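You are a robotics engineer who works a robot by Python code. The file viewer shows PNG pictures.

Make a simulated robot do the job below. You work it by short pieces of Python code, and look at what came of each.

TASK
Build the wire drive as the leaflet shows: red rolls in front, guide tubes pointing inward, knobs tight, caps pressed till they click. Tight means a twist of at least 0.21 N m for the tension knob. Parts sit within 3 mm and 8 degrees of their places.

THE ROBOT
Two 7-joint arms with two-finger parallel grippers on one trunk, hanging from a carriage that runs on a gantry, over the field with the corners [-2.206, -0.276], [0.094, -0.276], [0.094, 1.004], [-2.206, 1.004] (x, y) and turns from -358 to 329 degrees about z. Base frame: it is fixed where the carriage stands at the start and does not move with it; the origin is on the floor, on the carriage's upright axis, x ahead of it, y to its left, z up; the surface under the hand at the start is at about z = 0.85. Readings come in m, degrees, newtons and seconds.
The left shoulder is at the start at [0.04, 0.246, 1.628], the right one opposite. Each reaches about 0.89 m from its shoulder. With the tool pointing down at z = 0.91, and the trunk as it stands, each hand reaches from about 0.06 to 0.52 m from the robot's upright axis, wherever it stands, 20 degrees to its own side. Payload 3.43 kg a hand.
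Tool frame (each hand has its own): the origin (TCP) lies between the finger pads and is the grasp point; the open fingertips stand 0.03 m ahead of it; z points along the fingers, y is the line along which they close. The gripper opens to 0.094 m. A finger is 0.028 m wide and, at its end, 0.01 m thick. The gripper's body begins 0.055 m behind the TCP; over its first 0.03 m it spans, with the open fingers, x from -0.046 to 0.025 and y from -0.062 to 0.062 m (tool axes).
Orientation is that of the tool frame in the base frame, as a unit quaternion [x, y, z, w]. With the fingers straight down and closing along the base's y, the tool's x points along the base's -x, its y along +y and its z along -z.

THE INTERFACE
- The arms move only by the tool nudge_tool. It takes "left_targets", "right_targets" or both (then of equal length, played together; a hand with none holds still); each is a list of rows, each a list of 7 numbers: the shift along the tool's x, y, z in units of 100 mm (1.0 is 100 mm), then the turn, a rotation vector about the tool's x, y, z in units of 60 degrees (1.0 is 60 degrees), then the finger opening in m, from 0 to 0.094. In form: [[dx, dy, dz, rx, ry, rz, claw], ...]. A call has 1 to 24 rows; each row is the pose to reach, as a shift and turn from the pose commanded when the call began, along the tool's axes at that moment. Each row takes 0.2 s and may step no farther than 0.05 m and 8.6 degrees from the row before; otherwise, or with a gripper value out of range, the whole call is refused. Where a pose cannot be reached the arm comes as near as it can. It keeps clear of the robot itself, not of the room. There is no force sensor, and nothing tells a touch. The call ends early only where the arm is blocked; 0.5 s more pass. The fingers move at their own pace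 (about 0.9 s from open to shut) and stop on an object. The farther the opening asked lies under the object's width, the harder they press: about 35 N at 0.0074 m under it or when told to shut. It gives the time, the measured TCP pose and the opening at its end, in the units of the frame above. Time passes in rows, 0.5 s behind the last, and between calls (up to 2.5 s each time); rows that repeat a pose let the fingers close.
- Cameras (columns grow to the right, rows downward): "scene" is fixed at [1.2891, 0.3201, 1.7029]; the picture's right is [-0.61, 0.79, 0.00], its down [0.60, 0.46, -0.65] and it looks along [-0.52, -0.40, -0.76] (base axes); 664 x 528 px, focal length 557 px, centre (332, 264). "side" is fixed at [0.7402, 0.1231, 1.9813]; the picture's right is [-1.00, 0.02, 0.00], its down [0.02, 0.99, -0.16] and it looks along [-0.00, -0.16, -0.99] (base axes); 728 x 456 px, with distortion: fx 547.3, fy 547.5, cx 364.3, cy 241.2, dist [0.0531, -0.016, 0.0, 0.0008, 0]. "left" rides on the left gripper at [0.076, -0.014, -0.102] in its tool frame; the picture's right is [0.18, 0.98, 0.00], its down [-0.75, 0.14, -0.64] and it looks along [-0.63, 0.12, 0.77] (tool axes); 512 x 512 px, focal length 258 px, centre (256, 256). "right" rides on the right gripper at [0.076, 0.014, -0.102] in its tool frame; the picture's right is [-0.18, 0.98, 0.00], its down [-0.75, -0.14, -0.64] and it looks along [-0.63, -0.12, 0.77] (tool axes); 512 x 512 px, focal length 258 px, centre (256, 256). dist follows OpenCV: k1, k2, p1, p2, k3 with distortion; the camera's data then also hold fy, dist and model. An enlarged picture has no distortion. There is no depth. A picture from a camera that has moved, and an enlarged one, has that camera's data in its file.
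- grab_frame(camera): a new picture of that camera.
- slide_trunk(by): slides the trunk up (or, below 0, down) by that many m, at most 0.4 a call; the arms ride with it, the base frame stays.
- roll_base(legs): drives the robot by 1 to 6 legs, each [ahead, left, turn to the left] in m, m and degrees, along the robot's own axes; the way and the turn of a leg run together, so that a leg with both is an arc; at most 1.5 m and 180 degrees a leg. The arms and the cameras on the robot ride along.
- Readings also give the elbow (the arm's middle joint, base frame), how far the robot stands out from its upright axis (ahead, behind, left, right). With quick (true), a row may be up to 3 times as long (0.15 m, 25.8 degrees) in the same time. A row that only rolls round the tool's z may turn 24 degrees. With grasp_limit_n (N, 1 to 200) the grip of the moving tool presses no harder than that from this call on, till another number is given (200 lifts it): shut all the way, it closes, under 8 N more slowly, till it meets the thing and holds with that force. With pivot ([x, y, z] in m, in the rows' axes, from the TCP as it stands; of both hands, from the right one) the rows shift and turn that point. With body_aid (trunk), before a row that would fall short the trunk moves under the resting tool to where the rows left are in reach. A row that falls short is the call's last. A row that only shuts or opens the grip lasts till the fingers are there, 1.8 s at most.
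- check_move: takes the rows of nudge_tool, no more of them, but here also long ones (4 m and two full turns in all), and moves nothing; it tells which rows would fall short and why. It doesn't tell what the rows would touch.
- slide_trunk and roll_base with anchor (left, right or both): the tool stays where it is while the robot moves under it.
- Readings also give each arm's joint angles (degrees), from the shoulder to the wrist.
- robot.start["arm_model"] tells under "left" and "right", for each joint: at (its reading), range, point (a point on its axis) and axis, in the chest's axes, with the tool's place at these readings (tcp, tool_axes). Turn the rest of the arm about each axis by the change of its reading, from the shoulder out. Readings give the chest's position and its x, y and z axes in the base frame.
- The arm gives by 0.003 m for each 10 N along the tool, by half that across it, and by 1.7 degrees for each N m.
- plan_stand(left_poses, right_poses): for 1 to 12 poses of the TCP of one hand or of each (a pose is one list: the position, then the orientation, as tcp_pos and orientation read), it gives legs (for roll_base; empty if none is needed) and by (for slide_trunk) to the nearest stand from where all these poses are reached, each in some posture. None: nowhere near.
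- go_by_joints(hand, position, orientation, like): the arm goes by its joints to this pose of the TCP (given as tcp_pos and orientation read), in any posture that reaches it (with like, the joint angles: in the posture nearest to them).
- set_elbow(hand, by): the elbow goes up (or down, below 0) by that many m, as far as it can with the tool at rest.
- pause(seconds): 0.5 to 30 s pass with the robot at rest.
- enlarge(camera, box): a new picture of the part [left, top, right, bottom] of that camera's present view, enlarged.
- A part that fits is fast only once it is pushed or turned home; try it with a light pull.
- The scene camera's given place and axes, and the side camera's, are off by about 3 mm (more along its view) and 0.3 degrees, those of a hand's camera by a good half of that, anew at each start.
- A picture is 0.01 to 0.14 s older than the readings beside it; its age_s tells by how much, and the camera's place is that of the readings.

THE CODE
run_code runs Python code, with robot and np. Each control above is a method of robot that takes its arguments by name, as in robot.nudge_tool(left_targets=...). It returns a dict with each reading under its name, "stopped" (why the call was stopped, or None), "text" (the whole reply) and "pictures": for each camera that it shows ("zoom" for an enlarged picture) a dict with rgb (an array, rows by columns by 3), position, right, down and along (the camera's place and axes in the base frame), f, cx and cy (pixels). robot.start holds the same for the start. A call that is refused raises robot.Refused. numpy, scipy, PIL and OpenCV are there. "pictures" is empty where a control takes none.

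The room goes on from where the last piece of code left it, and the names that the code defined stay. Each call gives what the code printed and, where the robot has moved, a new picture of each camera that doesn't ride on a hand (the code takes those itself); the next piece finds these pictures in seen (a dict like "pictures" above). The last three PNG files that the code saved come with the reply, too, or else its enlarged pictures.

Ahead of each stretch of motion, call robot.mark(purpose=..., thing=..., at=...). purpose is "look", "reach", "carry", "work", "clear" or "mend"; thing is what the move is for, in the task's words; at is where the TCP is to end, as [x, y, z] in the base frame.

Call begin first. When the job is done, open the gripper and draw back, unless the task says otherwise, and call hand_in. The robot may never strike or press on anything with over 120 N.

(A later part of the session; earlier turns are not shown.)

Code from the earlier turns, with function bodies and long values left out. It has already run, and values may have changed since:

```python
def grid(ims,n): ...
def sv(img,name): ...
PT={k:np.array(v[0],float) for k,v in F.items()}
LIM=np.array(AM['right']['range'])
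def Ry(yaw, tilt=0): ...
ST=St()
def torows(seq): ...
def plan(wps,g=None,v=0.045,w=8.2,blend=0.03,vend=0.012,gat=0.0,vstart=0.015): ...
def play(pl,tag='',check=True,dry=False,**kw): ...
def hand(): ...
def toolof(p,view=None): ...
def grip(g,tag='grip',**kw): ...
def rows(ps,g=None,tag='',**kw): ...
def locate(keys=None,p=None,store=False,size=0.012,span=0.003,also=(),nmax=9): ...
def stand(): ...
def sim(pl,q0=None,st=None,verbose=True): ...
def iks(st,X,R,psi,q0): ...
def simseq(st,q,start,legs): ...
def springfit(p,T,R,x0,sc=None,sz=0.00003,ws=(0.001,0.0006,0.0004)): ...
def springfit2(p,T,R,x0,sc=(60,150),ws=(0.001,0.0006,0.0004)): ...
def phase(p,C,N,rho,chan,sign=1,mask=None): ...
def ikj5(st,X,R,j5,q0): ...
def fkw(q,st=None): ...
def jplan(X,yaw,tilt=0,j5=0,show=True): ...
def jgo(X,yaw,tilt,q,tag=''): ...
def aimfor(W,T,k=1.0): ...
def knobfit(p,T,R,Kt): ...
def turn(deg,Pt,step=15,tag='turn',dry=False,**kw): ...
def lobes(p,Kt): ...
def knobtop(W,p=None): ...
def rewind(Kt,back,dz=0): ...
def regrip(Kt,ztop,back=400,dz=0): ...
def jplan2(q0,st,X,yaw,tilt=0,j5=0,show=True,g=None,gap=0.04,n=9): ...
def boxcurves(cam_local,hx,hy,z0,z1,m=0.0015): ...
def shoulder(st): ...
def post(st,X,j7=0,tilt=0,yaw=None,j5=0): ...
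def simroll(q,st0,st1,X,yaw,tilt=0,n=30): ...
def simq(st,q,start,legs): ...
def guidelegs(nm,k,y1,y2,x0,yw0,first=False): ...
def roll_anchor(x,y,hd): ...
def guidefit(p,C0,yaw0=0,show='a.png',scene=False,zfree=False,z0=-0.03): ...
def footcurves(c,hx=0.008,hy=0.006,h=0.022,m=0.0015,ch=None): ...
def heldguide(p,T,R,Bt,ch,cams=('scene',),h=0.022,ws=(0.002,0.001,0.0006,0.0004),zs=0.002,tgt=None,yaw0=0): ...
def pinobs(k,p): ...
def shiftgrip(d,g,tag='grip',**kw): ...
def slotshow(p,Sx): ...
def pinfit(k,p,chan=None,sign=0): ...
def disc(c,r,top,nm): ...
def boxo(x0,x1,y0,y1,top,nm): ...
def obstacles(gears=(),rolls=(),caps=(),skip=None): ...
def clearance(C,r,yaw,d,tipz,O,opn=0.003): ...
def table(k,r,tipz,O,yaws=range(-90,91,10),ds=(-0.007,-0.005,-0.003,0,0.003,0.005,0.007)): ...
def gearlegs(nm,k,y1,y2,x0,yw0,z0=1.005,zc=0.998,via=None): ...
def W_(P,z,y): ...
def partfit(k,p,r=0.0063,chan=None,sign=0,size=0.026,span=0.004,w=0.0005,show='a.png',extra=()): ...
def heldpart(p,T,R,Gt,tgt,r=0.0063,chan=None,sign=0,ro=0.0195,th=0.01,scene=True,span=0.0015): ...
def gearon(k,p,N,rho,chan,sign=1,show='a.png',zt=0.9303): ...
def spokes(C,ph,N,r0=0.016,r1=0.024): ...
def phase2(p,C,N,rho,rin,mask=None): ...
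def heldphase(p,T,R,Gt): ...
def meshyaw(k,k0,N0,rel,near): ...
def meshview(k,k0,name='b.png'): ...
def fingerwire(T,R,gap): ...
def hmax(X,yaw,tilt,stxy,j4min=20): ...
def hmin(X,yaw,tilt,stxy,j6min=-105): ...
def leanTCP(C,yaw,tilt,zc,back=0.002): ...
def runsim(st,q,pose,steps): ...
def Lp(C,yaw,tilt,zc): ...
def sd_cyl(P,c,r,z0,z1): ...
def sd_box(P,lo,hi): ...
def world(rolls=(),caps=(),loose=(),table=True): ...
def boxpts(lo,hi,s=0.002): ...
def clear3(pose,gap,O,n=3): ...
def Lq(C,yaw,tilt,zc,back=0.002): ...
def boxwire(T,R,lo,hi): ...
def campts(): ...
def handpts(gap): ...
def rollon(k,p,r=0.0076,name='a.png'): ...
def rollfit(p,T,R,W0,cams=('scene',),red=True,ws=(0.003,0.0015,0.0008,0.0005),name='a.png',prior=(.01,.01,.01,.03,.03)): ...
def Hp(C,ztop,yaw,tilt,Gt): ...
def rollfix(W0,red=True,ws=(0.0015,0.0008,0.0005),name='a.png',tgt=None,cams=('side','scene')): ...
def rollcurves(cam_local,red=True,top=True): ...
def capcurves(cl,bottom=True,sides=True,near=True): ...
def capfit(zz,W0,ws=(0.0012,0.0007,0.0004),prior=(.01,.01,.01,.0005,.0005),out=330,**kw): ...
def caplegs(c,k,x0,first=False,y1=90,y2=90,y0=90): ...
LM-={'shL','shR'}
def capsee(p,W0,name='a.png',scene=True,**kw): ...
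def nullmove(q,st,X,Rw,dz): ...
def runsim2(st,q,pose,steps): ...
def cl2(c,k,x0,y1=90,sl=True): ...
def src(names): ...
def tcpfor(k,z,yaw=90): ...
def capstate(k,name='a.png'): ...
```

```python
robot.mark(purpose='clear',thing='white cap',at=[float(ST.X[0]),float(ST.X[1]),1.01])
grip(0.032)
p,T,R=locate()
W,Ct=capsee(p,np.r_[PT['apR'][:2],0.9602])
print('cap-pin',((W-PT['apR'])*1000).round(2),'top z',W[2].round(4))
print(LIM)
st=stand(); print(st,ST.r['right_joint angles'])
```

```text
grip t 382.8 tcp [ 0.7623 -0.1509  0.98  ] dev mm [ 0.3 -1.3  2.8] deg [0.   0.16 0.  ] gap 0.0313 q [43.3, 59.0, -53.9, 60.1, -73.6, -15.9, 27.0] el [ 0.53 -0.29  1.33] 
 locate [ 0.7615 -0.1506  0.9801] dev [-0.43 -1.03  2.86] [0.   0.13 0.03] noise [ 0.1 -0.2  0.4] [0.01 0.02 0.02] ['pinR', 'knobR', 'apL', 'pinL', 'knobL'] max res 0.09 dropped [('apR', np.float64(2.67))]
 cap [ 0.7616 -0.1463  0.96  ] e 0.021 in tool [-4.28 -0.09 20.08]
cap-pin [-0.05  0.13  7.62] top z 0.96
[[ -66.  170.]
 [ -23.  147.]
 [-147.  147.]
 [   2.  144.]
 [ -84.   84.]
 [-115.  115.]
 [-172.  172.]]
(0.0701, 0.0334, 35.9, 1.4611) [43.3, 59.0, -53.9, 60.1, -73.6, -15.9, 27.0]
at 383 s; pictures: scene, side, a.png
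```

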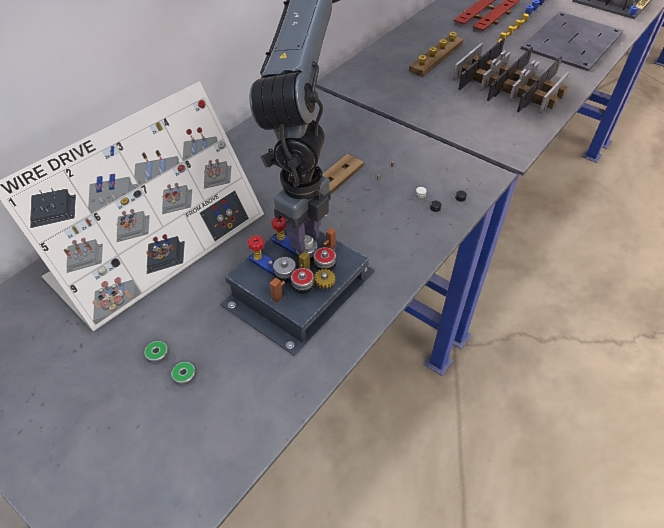

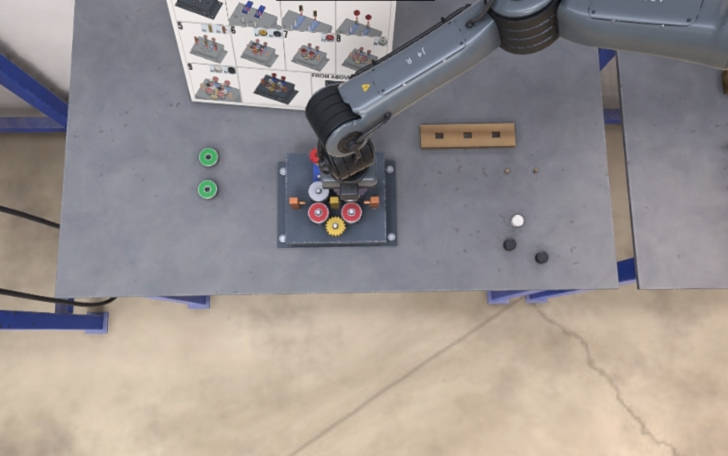

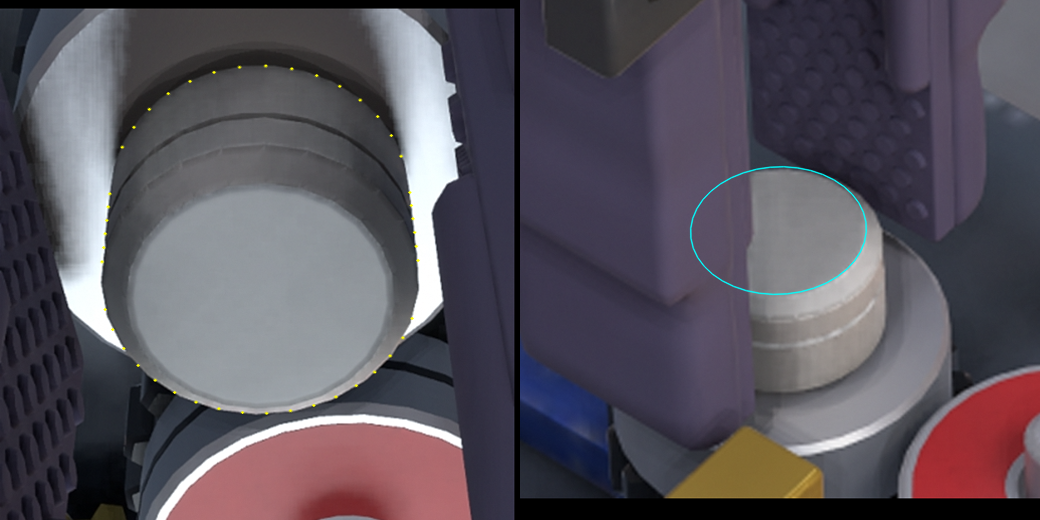

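```python
LM.discard('apR')
def longcheck(wps):
    seq=[(np.array(w[:3],float),Ry(w[3],w[4]),ST.g) for w in wps]
    c=robot.check_move(right_targets=torows(seq)); print(c['text']); return c
x0=ST.X.copy()
def legs(c,k,x0,y1=90,y2=90,y0=90,d=-0.0035):
    Cp=PT[c]+[0,d,0]; K=PT[k]+[0,d,0]
    return [W_(x0,1.005,y0),(0.66,(2*x0[1]+Cp[1])/3,1.0,(y0+y1)/2,0),(Cp[0]+0.02,Cp[1]-0.003,0.95,y1,0),W_(Cp,0.92,y1),W_(Cp,0.883,y1),
            W_(Cp,0.93,y1),(0.66,(Cp[1]+2*K[1])/3,1.005,(y1+y2)/2,0),W_(K,1.012,y2),W_(K,0.972,y2)]
c=longcheck(legs('w2','apL',x0)); print({k:v for k,v in c.items() if k!='text'})
for ch in(1.461,1.44,1.42):
    print('chest',ch)
    st=list(stand()); q=np.array(ST.r['right_joint angles'],float); pose=[*ST.X,90,0]
    steps=[('up',[W_(x0,1.005,90)]),('slide',ch-st[3])]
    steps+=caplegs('w2','apL',x0,first=True)+caplegs('k1','shL',PT['apL'])+caplegs('k2','shR',PT['shL'])
    runsim2(st,q,pose,steps)
```

```text
every row is in reach
{'stopped': None, 'every row is in reach': '', 'pictures': {}}
chest 1.461
    up       [ 44.  62. -53.  65. -76. -16.  30.] chest 1.461 min j2 61.0 min j4 63.0 max|j5| 76.0 min j6 -16.0 step 2.0 err 0.0 el [ 0.53 -0.29  1.34] el y -0.29 
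    to w2    [  8.  65. -63. 114. -47. -43.  59.] chest 1.461 min j2 65.0 min j4 72.0 max|j5| 76.0 min j6 -43.0 step 11.0 err 0.0 el [ 0.45 -0.36  1.3 ] el y -0.37 
    put apL  [ 57.  46. -58.  26. -72. -16.   7.] chest 1.461 min j2 46.0 min j4 26.0 max|j5| 77.0 min j6 -43.0 step 16.0 err 0.0 el [ 0.56 -0.19  1.34] el y -0.37 
    to k1    [ 12.  57. -58. 109. -58. -45.  63.] chest 1.461 min j2 51.0 min j4 39.0 max|j5| 78.0 min j6 -45.0 step 20.0 err 0.0 el [ 0.45 -0.33  1.26] el y -0.35 
    put shL  [ 58.  41. -56.  23. -72. -20.   8.] chest 1.461 min j2 41.0 min j4 23.0 max|j5| 80.0 min j6 -45.0 step 17.0 err 0.0 el [ 0.56 -0.17  1.33] el y -0.34 
    to k2    [  9.  50. -60. 113. -61. -54.  69.] chest 1.461 min j2 46.0 min j4 36.0 max|j5| 80.0 min j6 -54.0 step 20.0 err 0.0 el [ 0.43 -0.31  1.23] el y -0.33 
    put shR  [ 42.  54. -46.  59. -77. -23.  28.] chest 1.461 min j2 51.0 min j4 59.0 max|j5| 81.0 min j6 -54.0 step 11.0 err 0.0 el [ 0.53 -0.26  1.31] el y -0.33 
chest 1.44
    up       [ 44.  62. -53.  65. -76. -16.  30.] chest 1.461 min j2 61.0 min j4 63.0 max|j5| 76.0 min j6 -16.0 step 2.0 err 0.0 el [ 0.53 -0.29  1.34] el y -0.29 
    to w2    [  9.  67. -63. 118. -50. -43.  63.] chest 1.44 min j2 65.0 min j4 73.0 max|j5| 76.0 min j6 -43.0 step 12.0 err 0.0 el [ 0.46 -0.36  1.29] el y -0.37 
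    put apL  [ 56.  49. -56.  32. -75. -17.  10.] chest 1.44 min j2 49.0 min j4 32.0 max|j5| 80.0 min j6 -43.0 step 15.0 err 0.0 el [ 0.56 -0.21  1.32] el y -0.37 
    to k1    [ 13.  58. -57. 113. -62. -45.  67.] chest 1.44 min j2 53.0 min j4 43.0 max|j5| 80.0 min j6 -45.0 step 19.0 err 0.0 el [ 0.46 -0.33  1.25] el y -0.35 
    put shL  [ 58.  44. -54.  30. -76. -21.  12.] chest 1.44 min j2 44.0 min j4 30.0 max|j5| 83.0 min j6 -44.0 step 16.0 err 0.0 el [ 0.56 -0.18  1.32] el y -0.34 
    to k2    [ 10.  51. -59. 116. -67. -54.  75.] chest 1.44 min j2 48.0 min j4 40.0 max|j5| 84.0 min j6 -54.0 step 18.0 err 0.0 el [ 0.44 -0.31  1.21] el y -0.33 
    put shR  [ 42.  55. -46.  62. -80. -23.  30.] chest 1.44 min j2 51.0 min j4 62.0 max|j5| 84.0 min j6 -53.0 step 11.0 err 0.0006 el [ 0.53 -0.26  1.3 ] el y -0.33 
chest 1.42
    up       [ 44.  62. -53.  65. -76. -16.  30.] chest 1.461 min j2 61.0 min j4 63.0 max|j5| 76.0 min j6 -16.0 step 2.0 err 0.0 el [ 0.53 -0.29  1.34] el y -0.29 
    to w2    [ 11.  69. -62. 121. -54. -43.  67.] chest 1.42 min j2 65.0 min j4 73.0 max|j5| 77.0 min j6 -43.0 step 13.0 err 0.0 el [ 0.46 -0.37  1.28] el y -0.38 
    put apL  [ 57.  51. -54.  36. -78. -19.  13.] chest 1.42 min j2 51.0 min j4 36.0 max|j5| 83.0 min j6 -42.0 step 15.0 err 0.0 el [ 0.56 -0.22  1.31] el y -0.38 
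    to k1    [ 14.  59. -57. 116. -66. -44.  72.] chest 1.42 min j2 55.0 min j4 46.0 max|j5| 83.0 min j6 -44.0 step 18.0 err 0.0 el [ 0.46 -0.33  1.23] el y -0.35 
    put shL  [ 59.  47. -57.  35. -78. -19.  16.] chest 1.42 min j2 47.0 min j4 35.0 max|j5| 84.0 min j6 -43.0 step 15.0 err 0.0023 el [ 0.56 -0.2   1.31] el y -0.34 
    to k2    [ 19.  53. -67. 120. -70. -51.  84.] chest 1.42 min j2 50.0 min j4 44.0 max|j5| 84.0 min j6 -51.0 step 18.0 err 0.0015 el [ 0.46 -0.3   1.21] el y -0.33 
    put shR  [ 47.  58. -53.  65. -80. -19.  34.] chest 1.42 min j2 53.0 min j4 65.0 max|j5| 84.0 min j6 -50.0 step 11.0 err 0.0 el [ 0.54 -0.27  1.3 ] el y -0.33
at 383 s; pictures: scene, side
```

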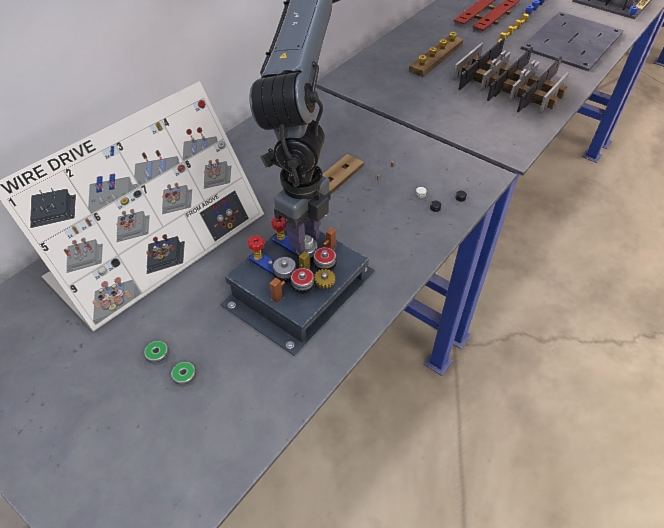

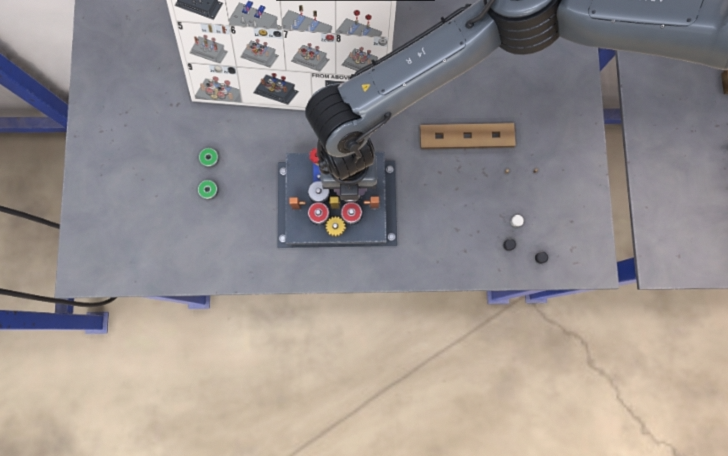

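```python
def tocap(c,d,y1=90,zh=0.912):
    x0=ST.X.copy(); Cp=PT[c]+Ry(y1)@[-d,0,0]; y0=ST.yaw
    wps=[W_(x0,1.012,y0),(0.66,(2*x0[1]+Cp[1])/3,1.005,(y0+y1)/2,0),(Cp[0]+0.02,Cp[1]-0.003,0.955,y1,0),W_(Cp,zh,y1)]
    return plan(wps,g=0.040,gat=0.25,blend=[0.012,0.03,0.03],vstart=0.012),Cp
pl,Cp=tocap('w2',-0.0035)
O=world(rolls=('shL','shR','apL','apR'),caps=('apR',),loose=('w2','k1','k2'))
for p_,g in pl: print(p_.round(3),g,clear3(p_,g,O,1))
play(pl,dry=True)
```

```text
[ 0.762 -0.15   0.998 90.     0.   ] 0.032 [(np.float64(6.9), 'finger', 'capapR')]
[ 0.732 -0.145  1.01  90.     0.   ] 0.032 [(np.float64(18.0), 'finger', 'capapR')]
[ 0.69  -0.138  1.007 90.     0.   ] 0.04 [(np.float64(19.0), 'finger', 'guideR')]
[ 0.647 -0.132  1.002 90.     0.   ] 0.04 [(np.float64(32.5), 'finger', 'guideR')]
[ 0.605 -0.127  0.993 90.     0.   ] 0.04 [(np.float64(71.8), 'finger', 'guideR')]
[ 0.563 -0.121  0.983 90.     0.   ] 0.04 [(np.float64(102.5), 'finger', 'table')]
[ 0.521 -0.116  0.974 90.     0.   ] 0.04 [(np.float64(93.0), 'finger', 'table')]
[ 0.478 -0.111  0.964 90.     0.   ] 0.04 [(np.float64(68.5), 'finger', 'w2')]
[ 0.442 -0.106  0.95  90.     0.   ] 0.04 [(np.float64(51.9), 'finger', 'w2')]
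[ 0.425 -0.103  0.928 90.     0.   ] 0.04 [(np.float64(29.6), 'finger', 'w2')]
[ 0.418 -0.102  0.912 90.     0.   ] 0.04 [(np.float64(15.9), 'finger', 'w2')]
11 rows: every row is in reach
at 383 s; pictures: scene, side
```

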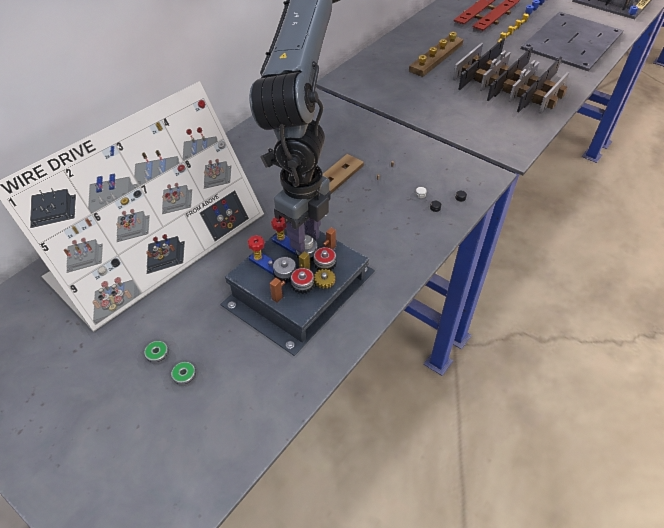

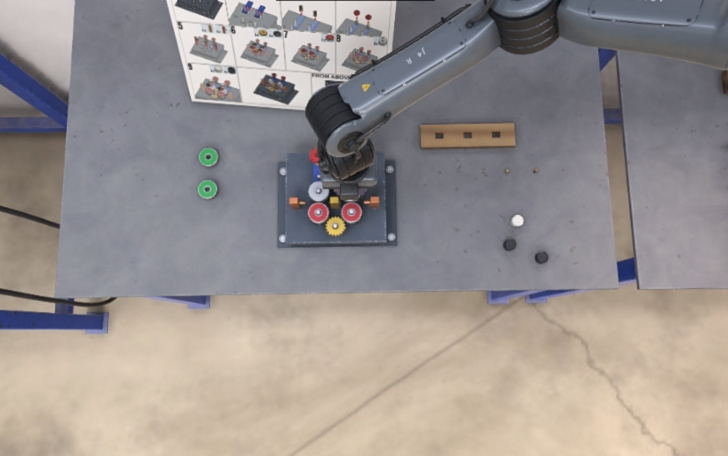

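```python
def tocap(c,d,y1=90,zh=0.912):
    x0=ST.X.copy(); Cp=PT[c]+Ry(y1)@[-d,0,0]; y0=ST.yaw
    first=[(np.r_[x0+[0,0,0.011],y0,0],ST.g)]
    ST.X=x0+[0,0,0.011]
    wps=[W_(x0,1.018,y0),(0.66,(2*x0[1]+Cp[1])/3,1.007,(y0+y1)/2,0),(Cp[0]+0.02,Cp[1]-0.003,0.955,y1,0),W_(Cp,zh,y1)]
    pl=plan(wps,g=0.040,gat=0.2,blend=[0.012,0.03,0.03],vstart=0.012); ST.X=x0
    return first+pl,Cp
pl,Cp=tocap('w2',-0.0035)
print([p_.round(3)[:3].tolist() for p_,g in pl[:4]])
robot.mark(purpose='reach',thing='second white cap',at=[float(Cp[0]),float(Cp[1]),0.884])
play(pl,'to w2')
p=hand(); T,R=toolof(p); print(T,((T-ST.X)*1000).round(1))
W,Ct=capsee(p,PT['w2']); sv(p['rgb'],'b.png')
```

```text
[[0.762, -0.15, 0.988], [0.762, -0.15, 1.009], [0.728, -0.144, 1.014], [0.686, -0.138, 1.01]]
to w2 t 385.7 tcp [ 0.4182 -0.1041  0.9127] dev mm [ 0.1 -1.8  0.7] deg [0. 0. 0.] gap 0.0406 q [10.7, 67.8, -63.7, 118.5, -50.7, -42.6, 63.5] el [ 0.46 -0.37  1.31] 
[ 0.4191 -0.1053  0.912 ] [ 0.9 -3.   0. ]
 cap [ 0.4189 -0.0991  0.8648] e 0.021 in tool [-6.35  0.11 47.26]
at 386 s; pictures: scene, side, a.png, b.png
```

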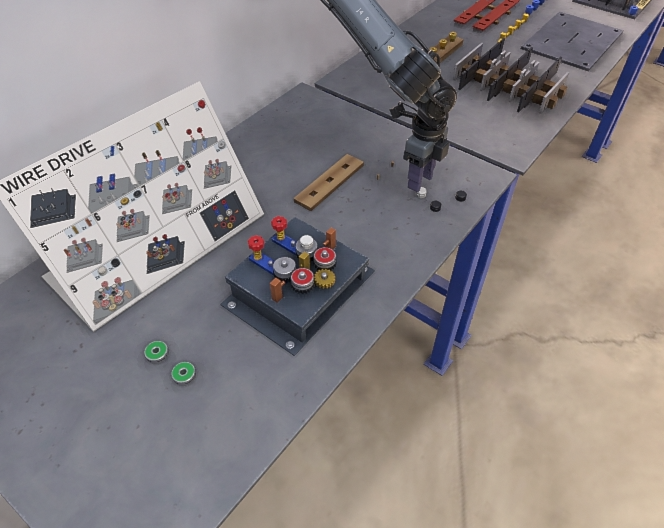

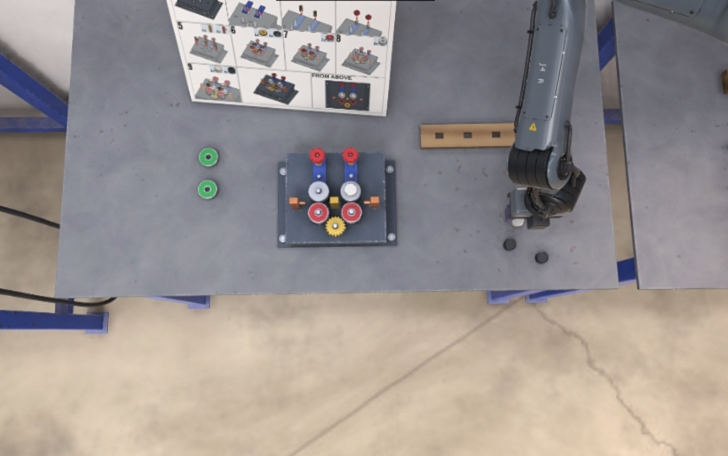

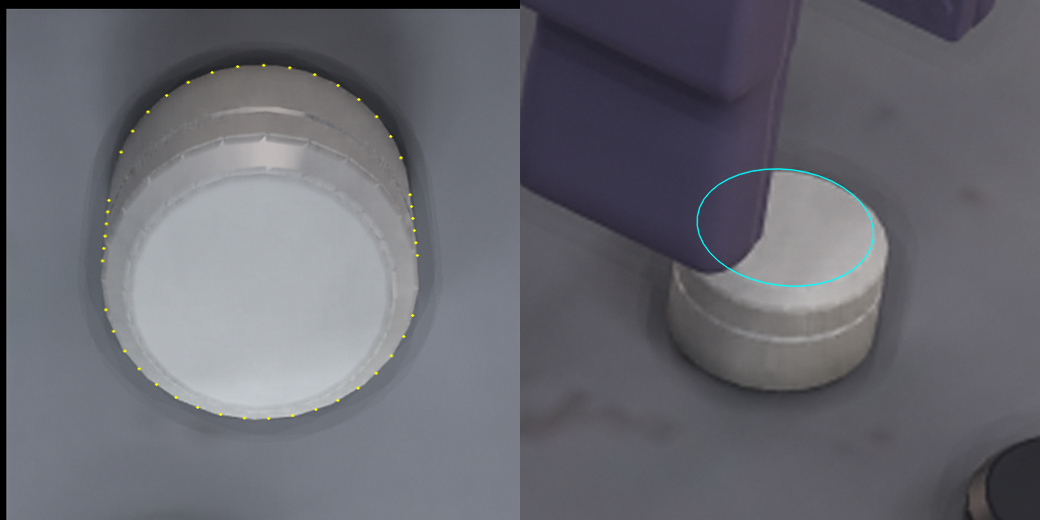

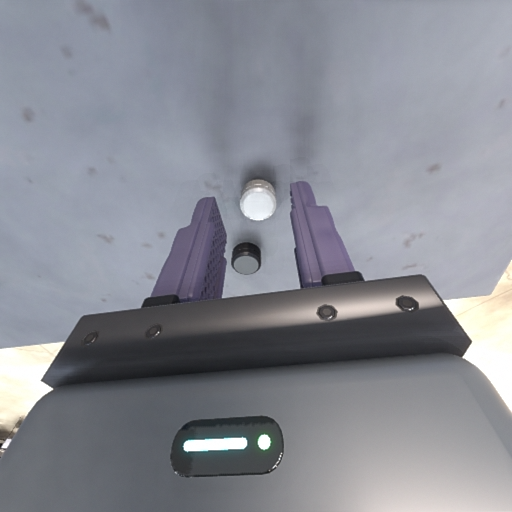

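```python
def downgrip(dx,dy,dz,g=0.015):
    pl=[(np.r_[ST.X+[dx*f,dy*f,-dz*s],ST.yaw,0],ST.g) for f,s in((0.6,0.35),(1,0.72),(1,0.92),(1,1))]
    pl.append((pl[-1][0].copy(),g)); return play(pl,'grip')
downgrip(0.0,0.0017,0.0282)
p=hand(); T,R=toolof(p); print(T,((T-ST.X)*1000).round(1))
W,Ct=capsee(p,T+R@np.array([-0.004,0,0.019]),sides=False); Gt=Ct.copy()
```

```text
grip t 388.1 tcp [ 0.4179 -0.1027  0.8839] dev mm [-0.2 -2.1  0.1] deg [0. 0. 0.] gap 0.0225 q [9.7, 65.0, -64.8, 113.6, -46.3, -42.6, 58.7] el [ 0.45 -0.36  1.3 ] 
[ 0.4191 -0.1027  0.8857] [ 1.  -2.   1.9]
 cap [ 0.4192 -0.0977  0.8658] e 0.019 in tool [-4.93 -0.07 19.82]
at 388 s; pictures: scene, side, a.png
```

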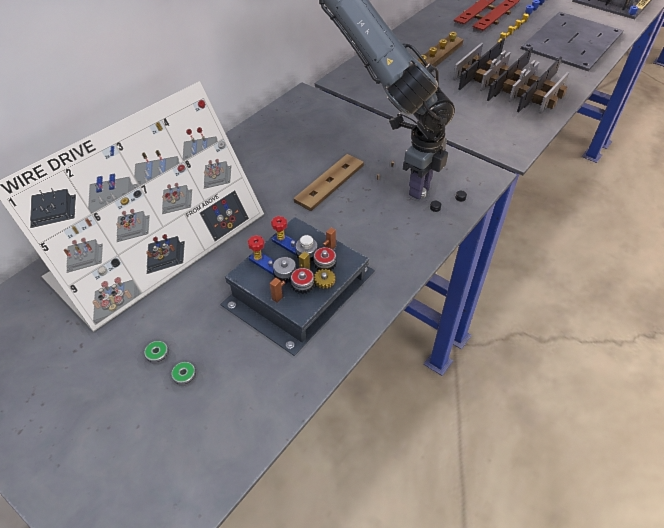

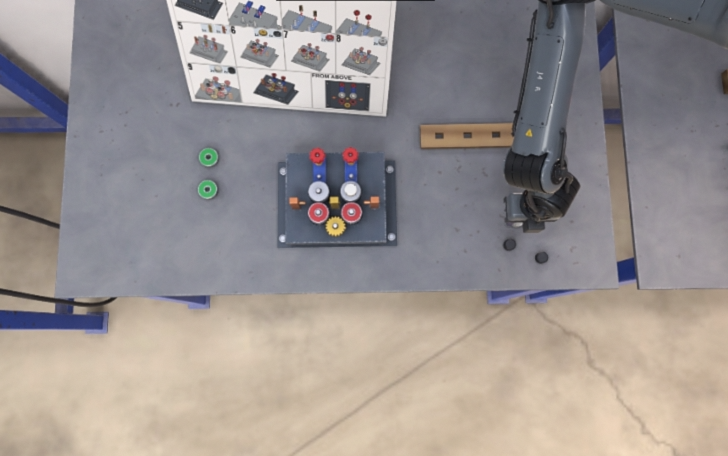

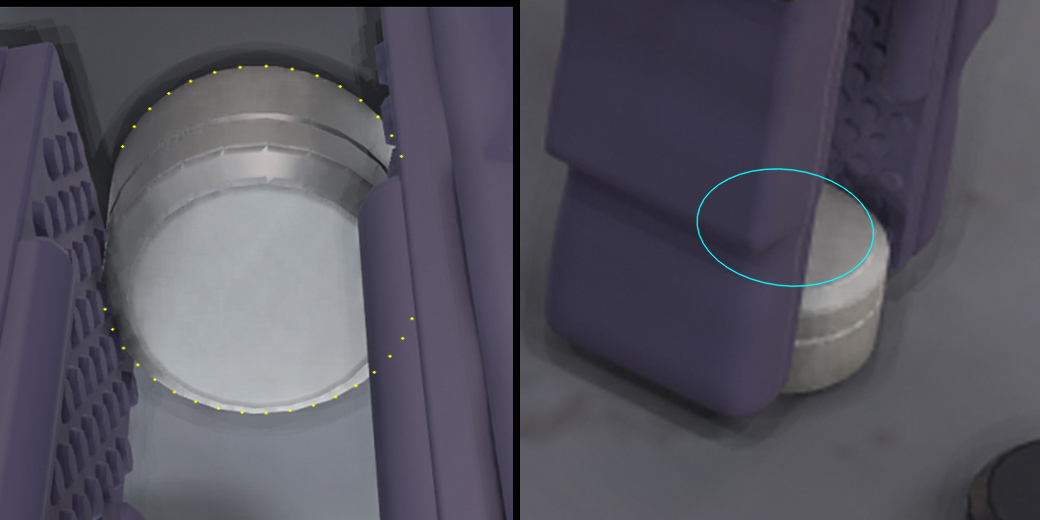

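```python
def carrycap(k,zh=1.003,y2=90,dry=False,back=0.012):
    K=tcpfor(k,zh,y2); x0=ST.X.copy(); y1=ST.yaw
    wps=[(x0[0]+0.003,x0[1],0.925,y1,0),(0.66,(x0[1]+3*K[1])/4,1.012,(y1+2*y2)/3,0),(K[0]-back,K[1],1.015,y2,0),K]
    pl=plan(wps)
    if dry:
        o=sim(pl); play(pl,dry=True); return pl
    robot.mark(purpose='carry',thing=THING,at=[float(K[0]),float(K[1]),0.979])
    play(pl,'carry')
THING='second white cap'
pl=carrycap('apL',dry=True)
O=world(rolls=('shL','shR','apL','apR'),caps=('apR',),loose=('k1','k2'))
print(min([clear3(p_,0.024,O,1)[0] for p_,g in pl[2:]]))
print(clear3(np.array(tcpfor('apL',0.980)),0.032,O,5))
carrycap('apL')
p,W,Ct=capstate('apL'); sv(p['rgb'],'b.png'); sv(grid(list(ST.ims),5),'c.png')
```

```text
[ 0.421 -0.101  0.908 90.     0.   ] [ 10.  68. -64. 118. -50. -42.  63.] 0.0 [ 0.46 -0.36  1.31] 
[ 0.449 -0.105  0.935 90.     0.   ] [ 13.  71. -61. 120. -55. -38.  66.] 0.0 [ 0.47 -0.37  1.33] 
[ 0.49  -0.112  0.95  90.     0.   ] [ 16.  73. -59. 117. -58. -33.  64.] 0.0 [ 0.47 -0.37  1.35] 
[ 0.531 -0.118  0.965 90.     0.   ] [ 19.  75. -56. 114. -61. -27.  62.] 0.0 [ 0.48 -0.37  1.36] 
[ 0.572 -0.125  0.98  90.     0.   ] [ 22.  75. -54. 109. -64. -23.  59.] 0.0 [ 0.48 -0.37  1.37] 
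[ 0.613 -0.132  0.995 90.     0.   ] [ 26.  75. -52. 103. -68. -19.  55.] 0.0 [ 0.49 -0.36  1.37] 
[ 0.654 -0.138  1.008 90.     0.   ] [ 30.  74. -51.  96. -72. -16.  50.] 0.0 [ 0.5  -0.36  1.37] 
[ 0.697 -0.142  1.013 90.     0.   ] [ 35.  70. -50.  86. -75. -15.  43.] 0.0 [ 0.51 -0.34  1.36] 
[ 0.741 -0.146  1.014 90.     0.   ] [ 40.  65. -51.  73. -77. -16.  35.] 0.0 [ 0.52 -0.31  1.35] 
[ 0.781 -0.149  1.014 90.     0.   ] [ 47.  60. -52.  58. -78. -16.  26.] 0.0 [ 0.54 -0.28  1.34] 
[ 0.81  -0.152  1.012 90.     0.   ] [ 53.  54. -55.  44. -77. -17.  18.] 0.0 [ 0.55 -0.24  1.34] 
[ 0.824 -0.152  1.003 90.     0.   ] [ 57.  50. -57.  33. -75. -16.  11.] 0.0 [ 0.56 -0.22  1.35] 
12 rows: every row is in reach
(np.float64(16.1), 'finger', 'guideC')
[(np.float64(5.5), 'finger', 'rollapL'), (np.float64(5.9), 'finger', 'guideC'), (np.float64(11.0), 'finger', 'apL'), (np.float64(13.1), 'finger', 'guideL'), (np.float64(15.2), 'finger', 'nub')]
carry t 391.0 tcp [ 0.8256 -0.1519  1.0044] dev mm [1.1 0.2 1.4] deg [-0.24 -0.24  0.08] gap 0.0225 q [58.3, 49.1, -60.4, 33.0, -75.1, -14.8, 12.2] el [ 0.56 -0.22  1.35] 
 locate [ 0.8239 -0.1511  1.0048] dev [-0.59  0.99  1.75] [-0.31 -0.13  0.06] noise [ 0.  -0.2  0. ] [ 0.   -0.01  0.06] ['knobL', 'pinL', 'knobR', 'rR', 'pinR'] max res 0.08 dropped []
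 cap [ 0.824  -0.1462  0.9848] e 0.021 in tool [-4.92 -0.1  19.92]
cap-pin [-0.53  0.88 32.47] top z 0.9848 slip [ 0.01 -0.03  0.1 ]
at 391 s; pictures: scene, side, a.png, b.png, c.png
```

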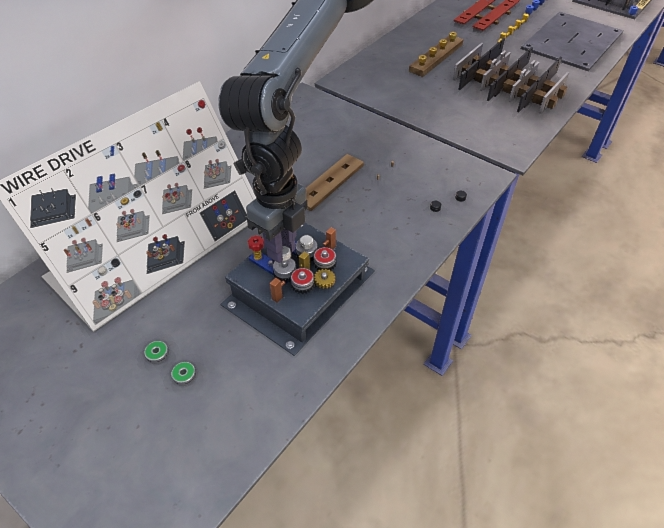

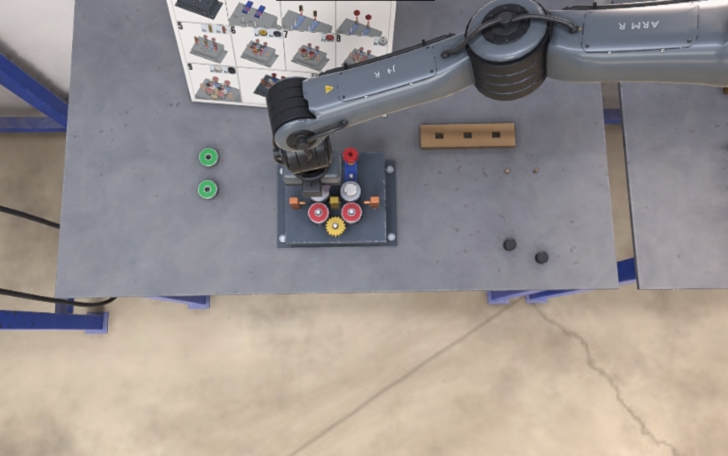

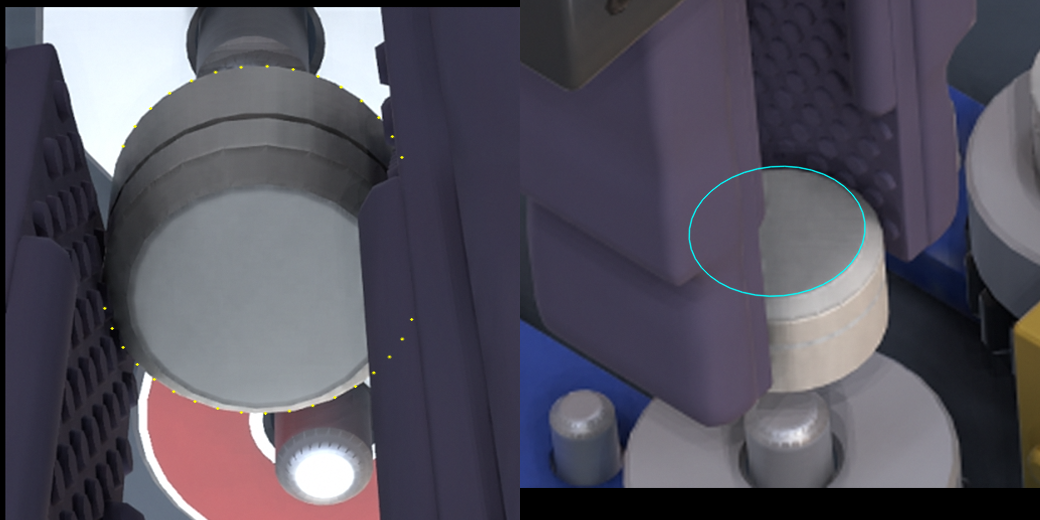

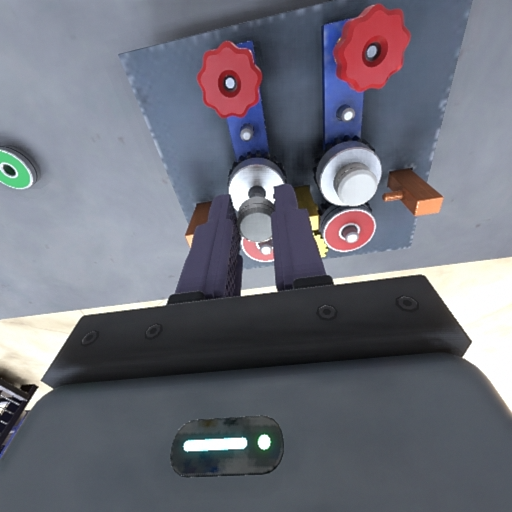

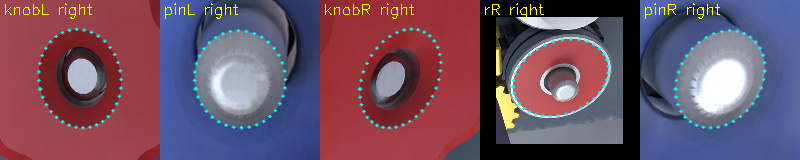

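```python
LM.discard('apL')
def presscap(e,dz):
    zs=[0.003,0.008,0.013]; z=0.013
    while z<dz-1e-6: z=min(dz,z+0.004); zs.append(z)
    robot.mark(purpose='work',thing=THING,at=[float(ST.X[0]+e[0]),float(ST.X[1]+e[1]),0.979])
    rows([(e[0],e[1],-z) for z in zs],tag='press')
presscap((0.0001,-0.0009),0.0246+0.0055)
p,W,Ct=capstate('apL')
```

```text
press t 393.0 tcp [ 0.8243 -0.1522  0.9801] dev mm [-0.3  0.8  7.2] deg [0.16 0.16 0.  ] gap 0.0225 q [58.8, 44.5, -62.3, 23.0, -71.7, -12.3, 6.7] el [ 0.56 -0.19  1.34] 
 locate [ 0.8246 -0.1521  0.98  ] dev [0.07 0.86 7.08] [0.1  0.16 0.11] noise [-0.7 -1.  -1. ] [-0.04 -0.01  0.03] ['pinL', 'knobL', 'rR', 'pinR', 'knobR'] max res 0.08 dropped []
 cap [ 0.8246 -0.1471  0.9601] e 0.014 in tool [-4.98 -0.01 19.88]
cap-pin [0.04 0.05 7.78] top z 0.9601 slip [-0.05  0.07  0.06]
at 393 s; pictures: scene, side, a.png
```

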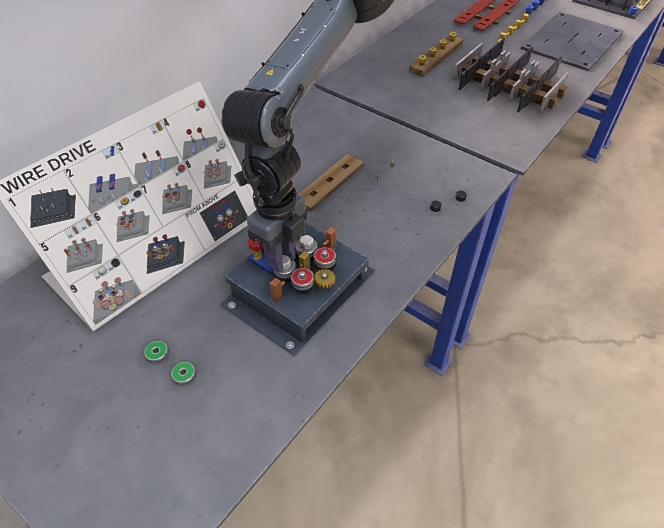

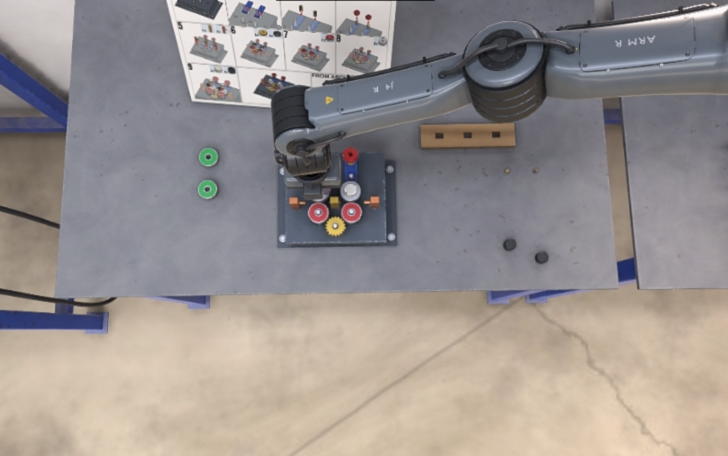

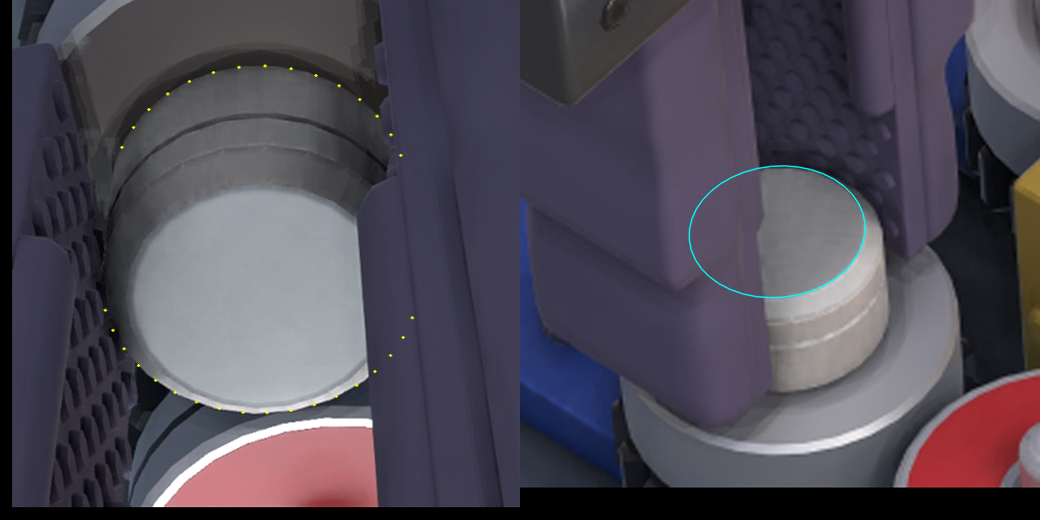

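```python
rows([(0,0,0.0035),(0,0,0.0052),(0,0,0.0059)],tag='pull')
p,W,Ct=capstate('apL')
```

```text
pull t 393.7 tcp [ 0.8241 -0.1521  0.9801] dev mm [-0.5  0.9  1.3] deg [-0.16  0.    0.  ] gap 0.0225 q [58.2, 45.4, -61.9, 25.0, -71.7, -12.8, 7.7] el [ 0.56 -0.2   1.34] 
 locate [ 0.8245 -0.152   0.98  ] dev [-0.11  1.    1.22] [-0.13 -0.08  0.06] noise [-0.5 -0.5 -1.3] [-0.01 -0.02 -0.01] ['pinL', 'knobL', 'rR', 'pinR', 'knobR'] max res 0.08 dropped []
 cap [ 0.8246 -0.1471  0.9601] e 0.018 in tool [-4.95 -0.07 19.89]
cap-pin [0.01 0.07 7.79] top z 0.9601 slip [-0.02  0.    0.07]
at 394 s; pictures: scene, side, a.png
```

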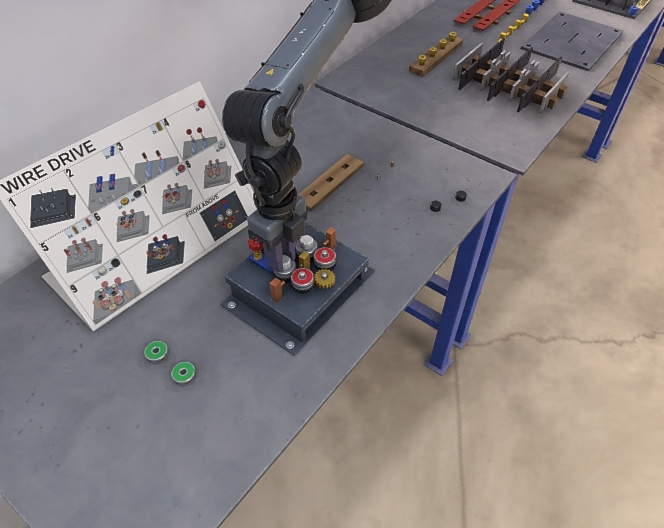

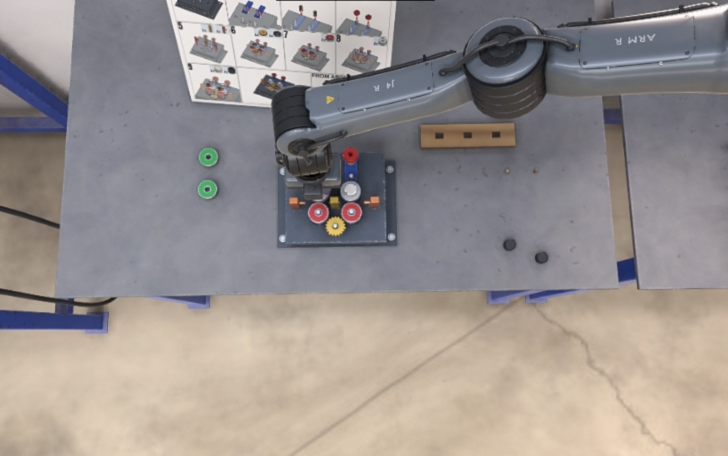

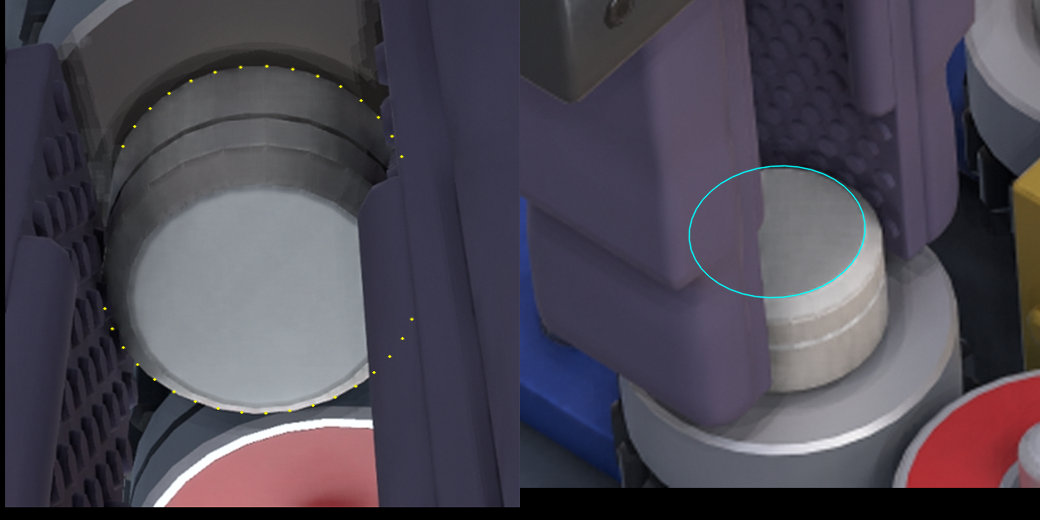

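```python
robot.mark(purpose='clear',thing=THING,at=[float(ST.X[0]),float(ST.X[1]),1.015])
grip(0.032)
p,T,R=locate()
W,Ct=capsee(p,np.r_[PT['apL'][:2],0.9602])
print('cap-pin',((W-PT['apL'])*1000).round(2),'top z',W[2].round(4))
pl,Cp=tocap('k1',0.0035)
O=world(rolls=('shL','shR','apL','apR'),caps=('apR','apL'),loose=('k1','k2'))
o=sim(pl,verbose=False)
for (p_,g),a in zip(pl,o): print(p_.round(3),g,clear3(p_,g,O,1),a[0].round(0),a[3].round(2))
play(pl,dry=True)
Gs=Gt.copy()
for d in(0.002,0.0035,0.005):
    Gt=np.array([d,0,0.019]); print(d,clear3(np.array(tcpfor('shL',0.979)),0.032,O,4))
Gt=Gs
```

```text
grip t 394.5 tcp [ 0.8254 -0.1536  0.9787] dev mm [ 0.8 -0.6 -0.1] deg [-0.16  0.    0.  ] gap 0.0317 q [58.4, 45.2, -62.0, 24.2, -71.6, -12.6, 7.2] el [ 0.56 -0.19  1.34] 
 locate [ 0.8247 -0.1542  0.9799] dev [ 0.09 -1.21  1.09] [-0.05 -0.06  0.05] noise [ 0.  -0.9 -2.8] [-0.02 -0.02 -0.01] ['pinL', 'knobL', 'pinR', 'knobR'] max res 0.08 dropped []
 cap [ 0.8245 -0.1469  0.96  ] e 0.022 in tool [-7.26  0.13 19.91]
cap-pin [-0.    0.2   7.64] top z 0.96
[ 0.825 -0.153  0.99  90.     0.   ] 0.032 [(np.float64(3.5), 'finger', 'capapL')] [ 57.  48. -61.  30. -73. -14.  10.] [ 0.56 -0.21  1.34]
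[ 0.824 -0.153  1.011 90.     0.   ] 0.032 [(np.float64(19.3), 'finger', 'capapL')] [ 57.  51. -59.  36. -76. -15.  13.] [ 0.56 -0.22  1.35]
[ 0.788 -0.145  1.016 90.     0.   ] 0.032 [(np.float64(23.5), 'finger', 'capapL')] [ 50.  58. -55.  56. -78. -16.  25.] [ 0.54 -0.27  1.35]
[ 0.745 -0.136  1.013 90.     0.   ] 0.04 [(np.float64(20.7), 'finger', 'capapR')] [ 42.  63. -52.  71. -77. -16.  35.] [ 0.52 -0.3   1.35]
[ 0.702 -0.126  1.01  90.     0.   ] 0.04 [(np.float64(21.8), 'finger', 'guideR')] [ 37.  67. -51.  84. -76. -17.  44.] [ 0.51 -0.32  1.35]
[ 0.659 -0.116  1.006 90.     0.   ] 0.04 [(np.float64(24.5), 'finger', 'guideR')] [ 32.  70. -51.  94. -74. -18.  51.] [ 0.5  -0.34  1.35]
[ 0.618 -0.103  0.996 90.     0.   ] 0.04 [(np.float64(58.8), 'finger', 'guideR')] [ 29.  70. -52. 101. -72. -21.  57.] [ 0.5  -0.35  1.35]
[ 0.578 -0.09   0.986 90.     0.   ] 0.04 [(np.float64(95.8), 'finger', 'plate')] [ 26.  70. -53. 107. -71. -25.  63.] [ 0.49 -0.35  1.34]
[ 0.537 -0.076  0.976 90.     0.   ] 0.04 [(np.float64(95.0), 'finger', 'table')] [ 24.  68. -55. 112. -70. -29.  68.] [ 0.49 -0.34  1.33]
[ 0.497 -0.062  0.965 90.     0.   ] 0.04 [(np.float64(69.4), 'finger', 'k1')] [ 22.  66. -57. 116. -70. -34.  72.] [ 0.48 -0.34  1.32]
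[ 0.461 -0.051  0.951 90.     0.   ] 0.04 [(np.float64(52.6), 'finger', 'k1')] [ 20.  62. -59. 118. -70. -39.  75.] [ 0.48 -0.33  1.3 ]
[ 0.444 -0.047  0.928 90.     0.   ] 0.04 [(np.float64(29.8), 'finger', 'k1')] [ 18.  60. -61. 116. -66. -42.  73.] [ 0.47 -0.33  1.28]
[ 0.437 -0.046  0.912 90.     0.   ] 0.04 [(np.float64(15.9), 'finger', 'k1')] [ 17.  59. -62. 114. -63. -44.  70.] [ 0.47 -0.32  1.27]
13 rows: every row is in reach
0.002 [(np.float64(2.5), 'finger', 'guideC'), (np.float64(4.5), 'finger', 'rollshL'), (np.float64(11.0), 'finger', 'shL'), (np.float64(11.5), 'finger', 'guideL')]
0.0035 [(np.float64(4.0), 'finger', 'guideC'), (np.float64(4.5), 'finger', 'rollshL'), (np.float64(11.0), 'finger', 'shL'), (np.float64(11.2), 'finger', 'shC')]
0.005 [(np.float64(4.5), 'finger', 'rollshL'), (np.float64(5.5), 'finger', 'guideC'), (np.float64(10.9), 'finger', 'shC'), (np.float64(11.0), 'finger', 'shL')]
at 394 s; pictures: scene, side, a.png
```

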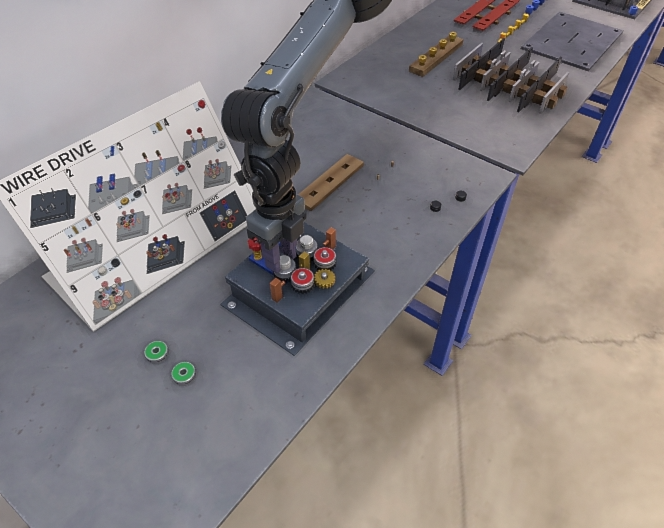

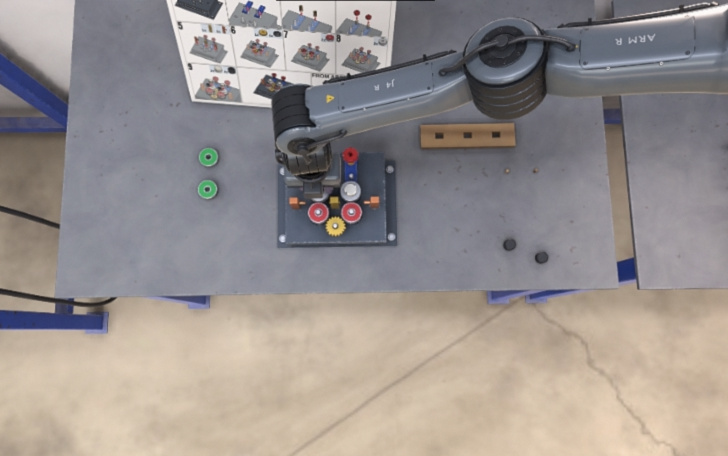

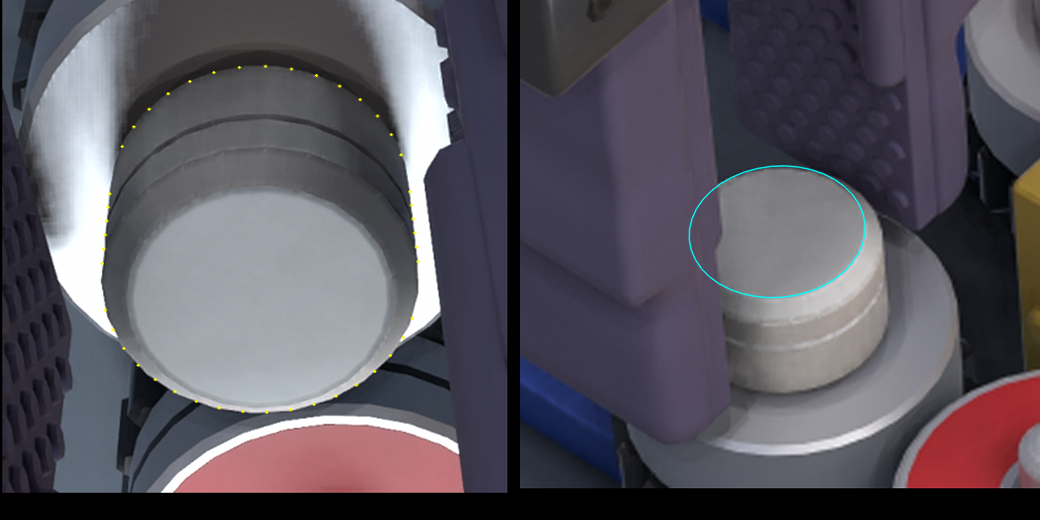

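```python
THING='black cap'
pl,Cp=tocap('k1',0.0060)
robot.mark(purpose='reach',thing=THING,at=[float(Cp[0]),float(Cp[1]),0.884])
play(pl,'to k1')
p=hand(); T,R=toolof(p); print(T,((T-ST.X)*1000).round(1))
W,Ct=capsee(p,PT['k1']); sv(p['rgb'],'b.png')
```

```text
to k1 t 397.5 tcp [ 0.4367 -0.0474  0.9137] dev mm [ 0.  -3.9  1.7] deg [-0.32  0.    0.  ] gap 0.0406 q [22.2, 58.9, -67.9, 113.8, -62.1, -42.6, 72.6] el [ 0.47 -0.32  1.28] 
[ 0.4359 -0.0482  0.9138] [-0.8 -4.7  1.8]
 cap [ 0.4361 -0.0497  0.8653] e 0.032 in tool [ 1.22 -0.39 48.6 ]
at 397 s; pictures: scene, side, a.png, b.png
```

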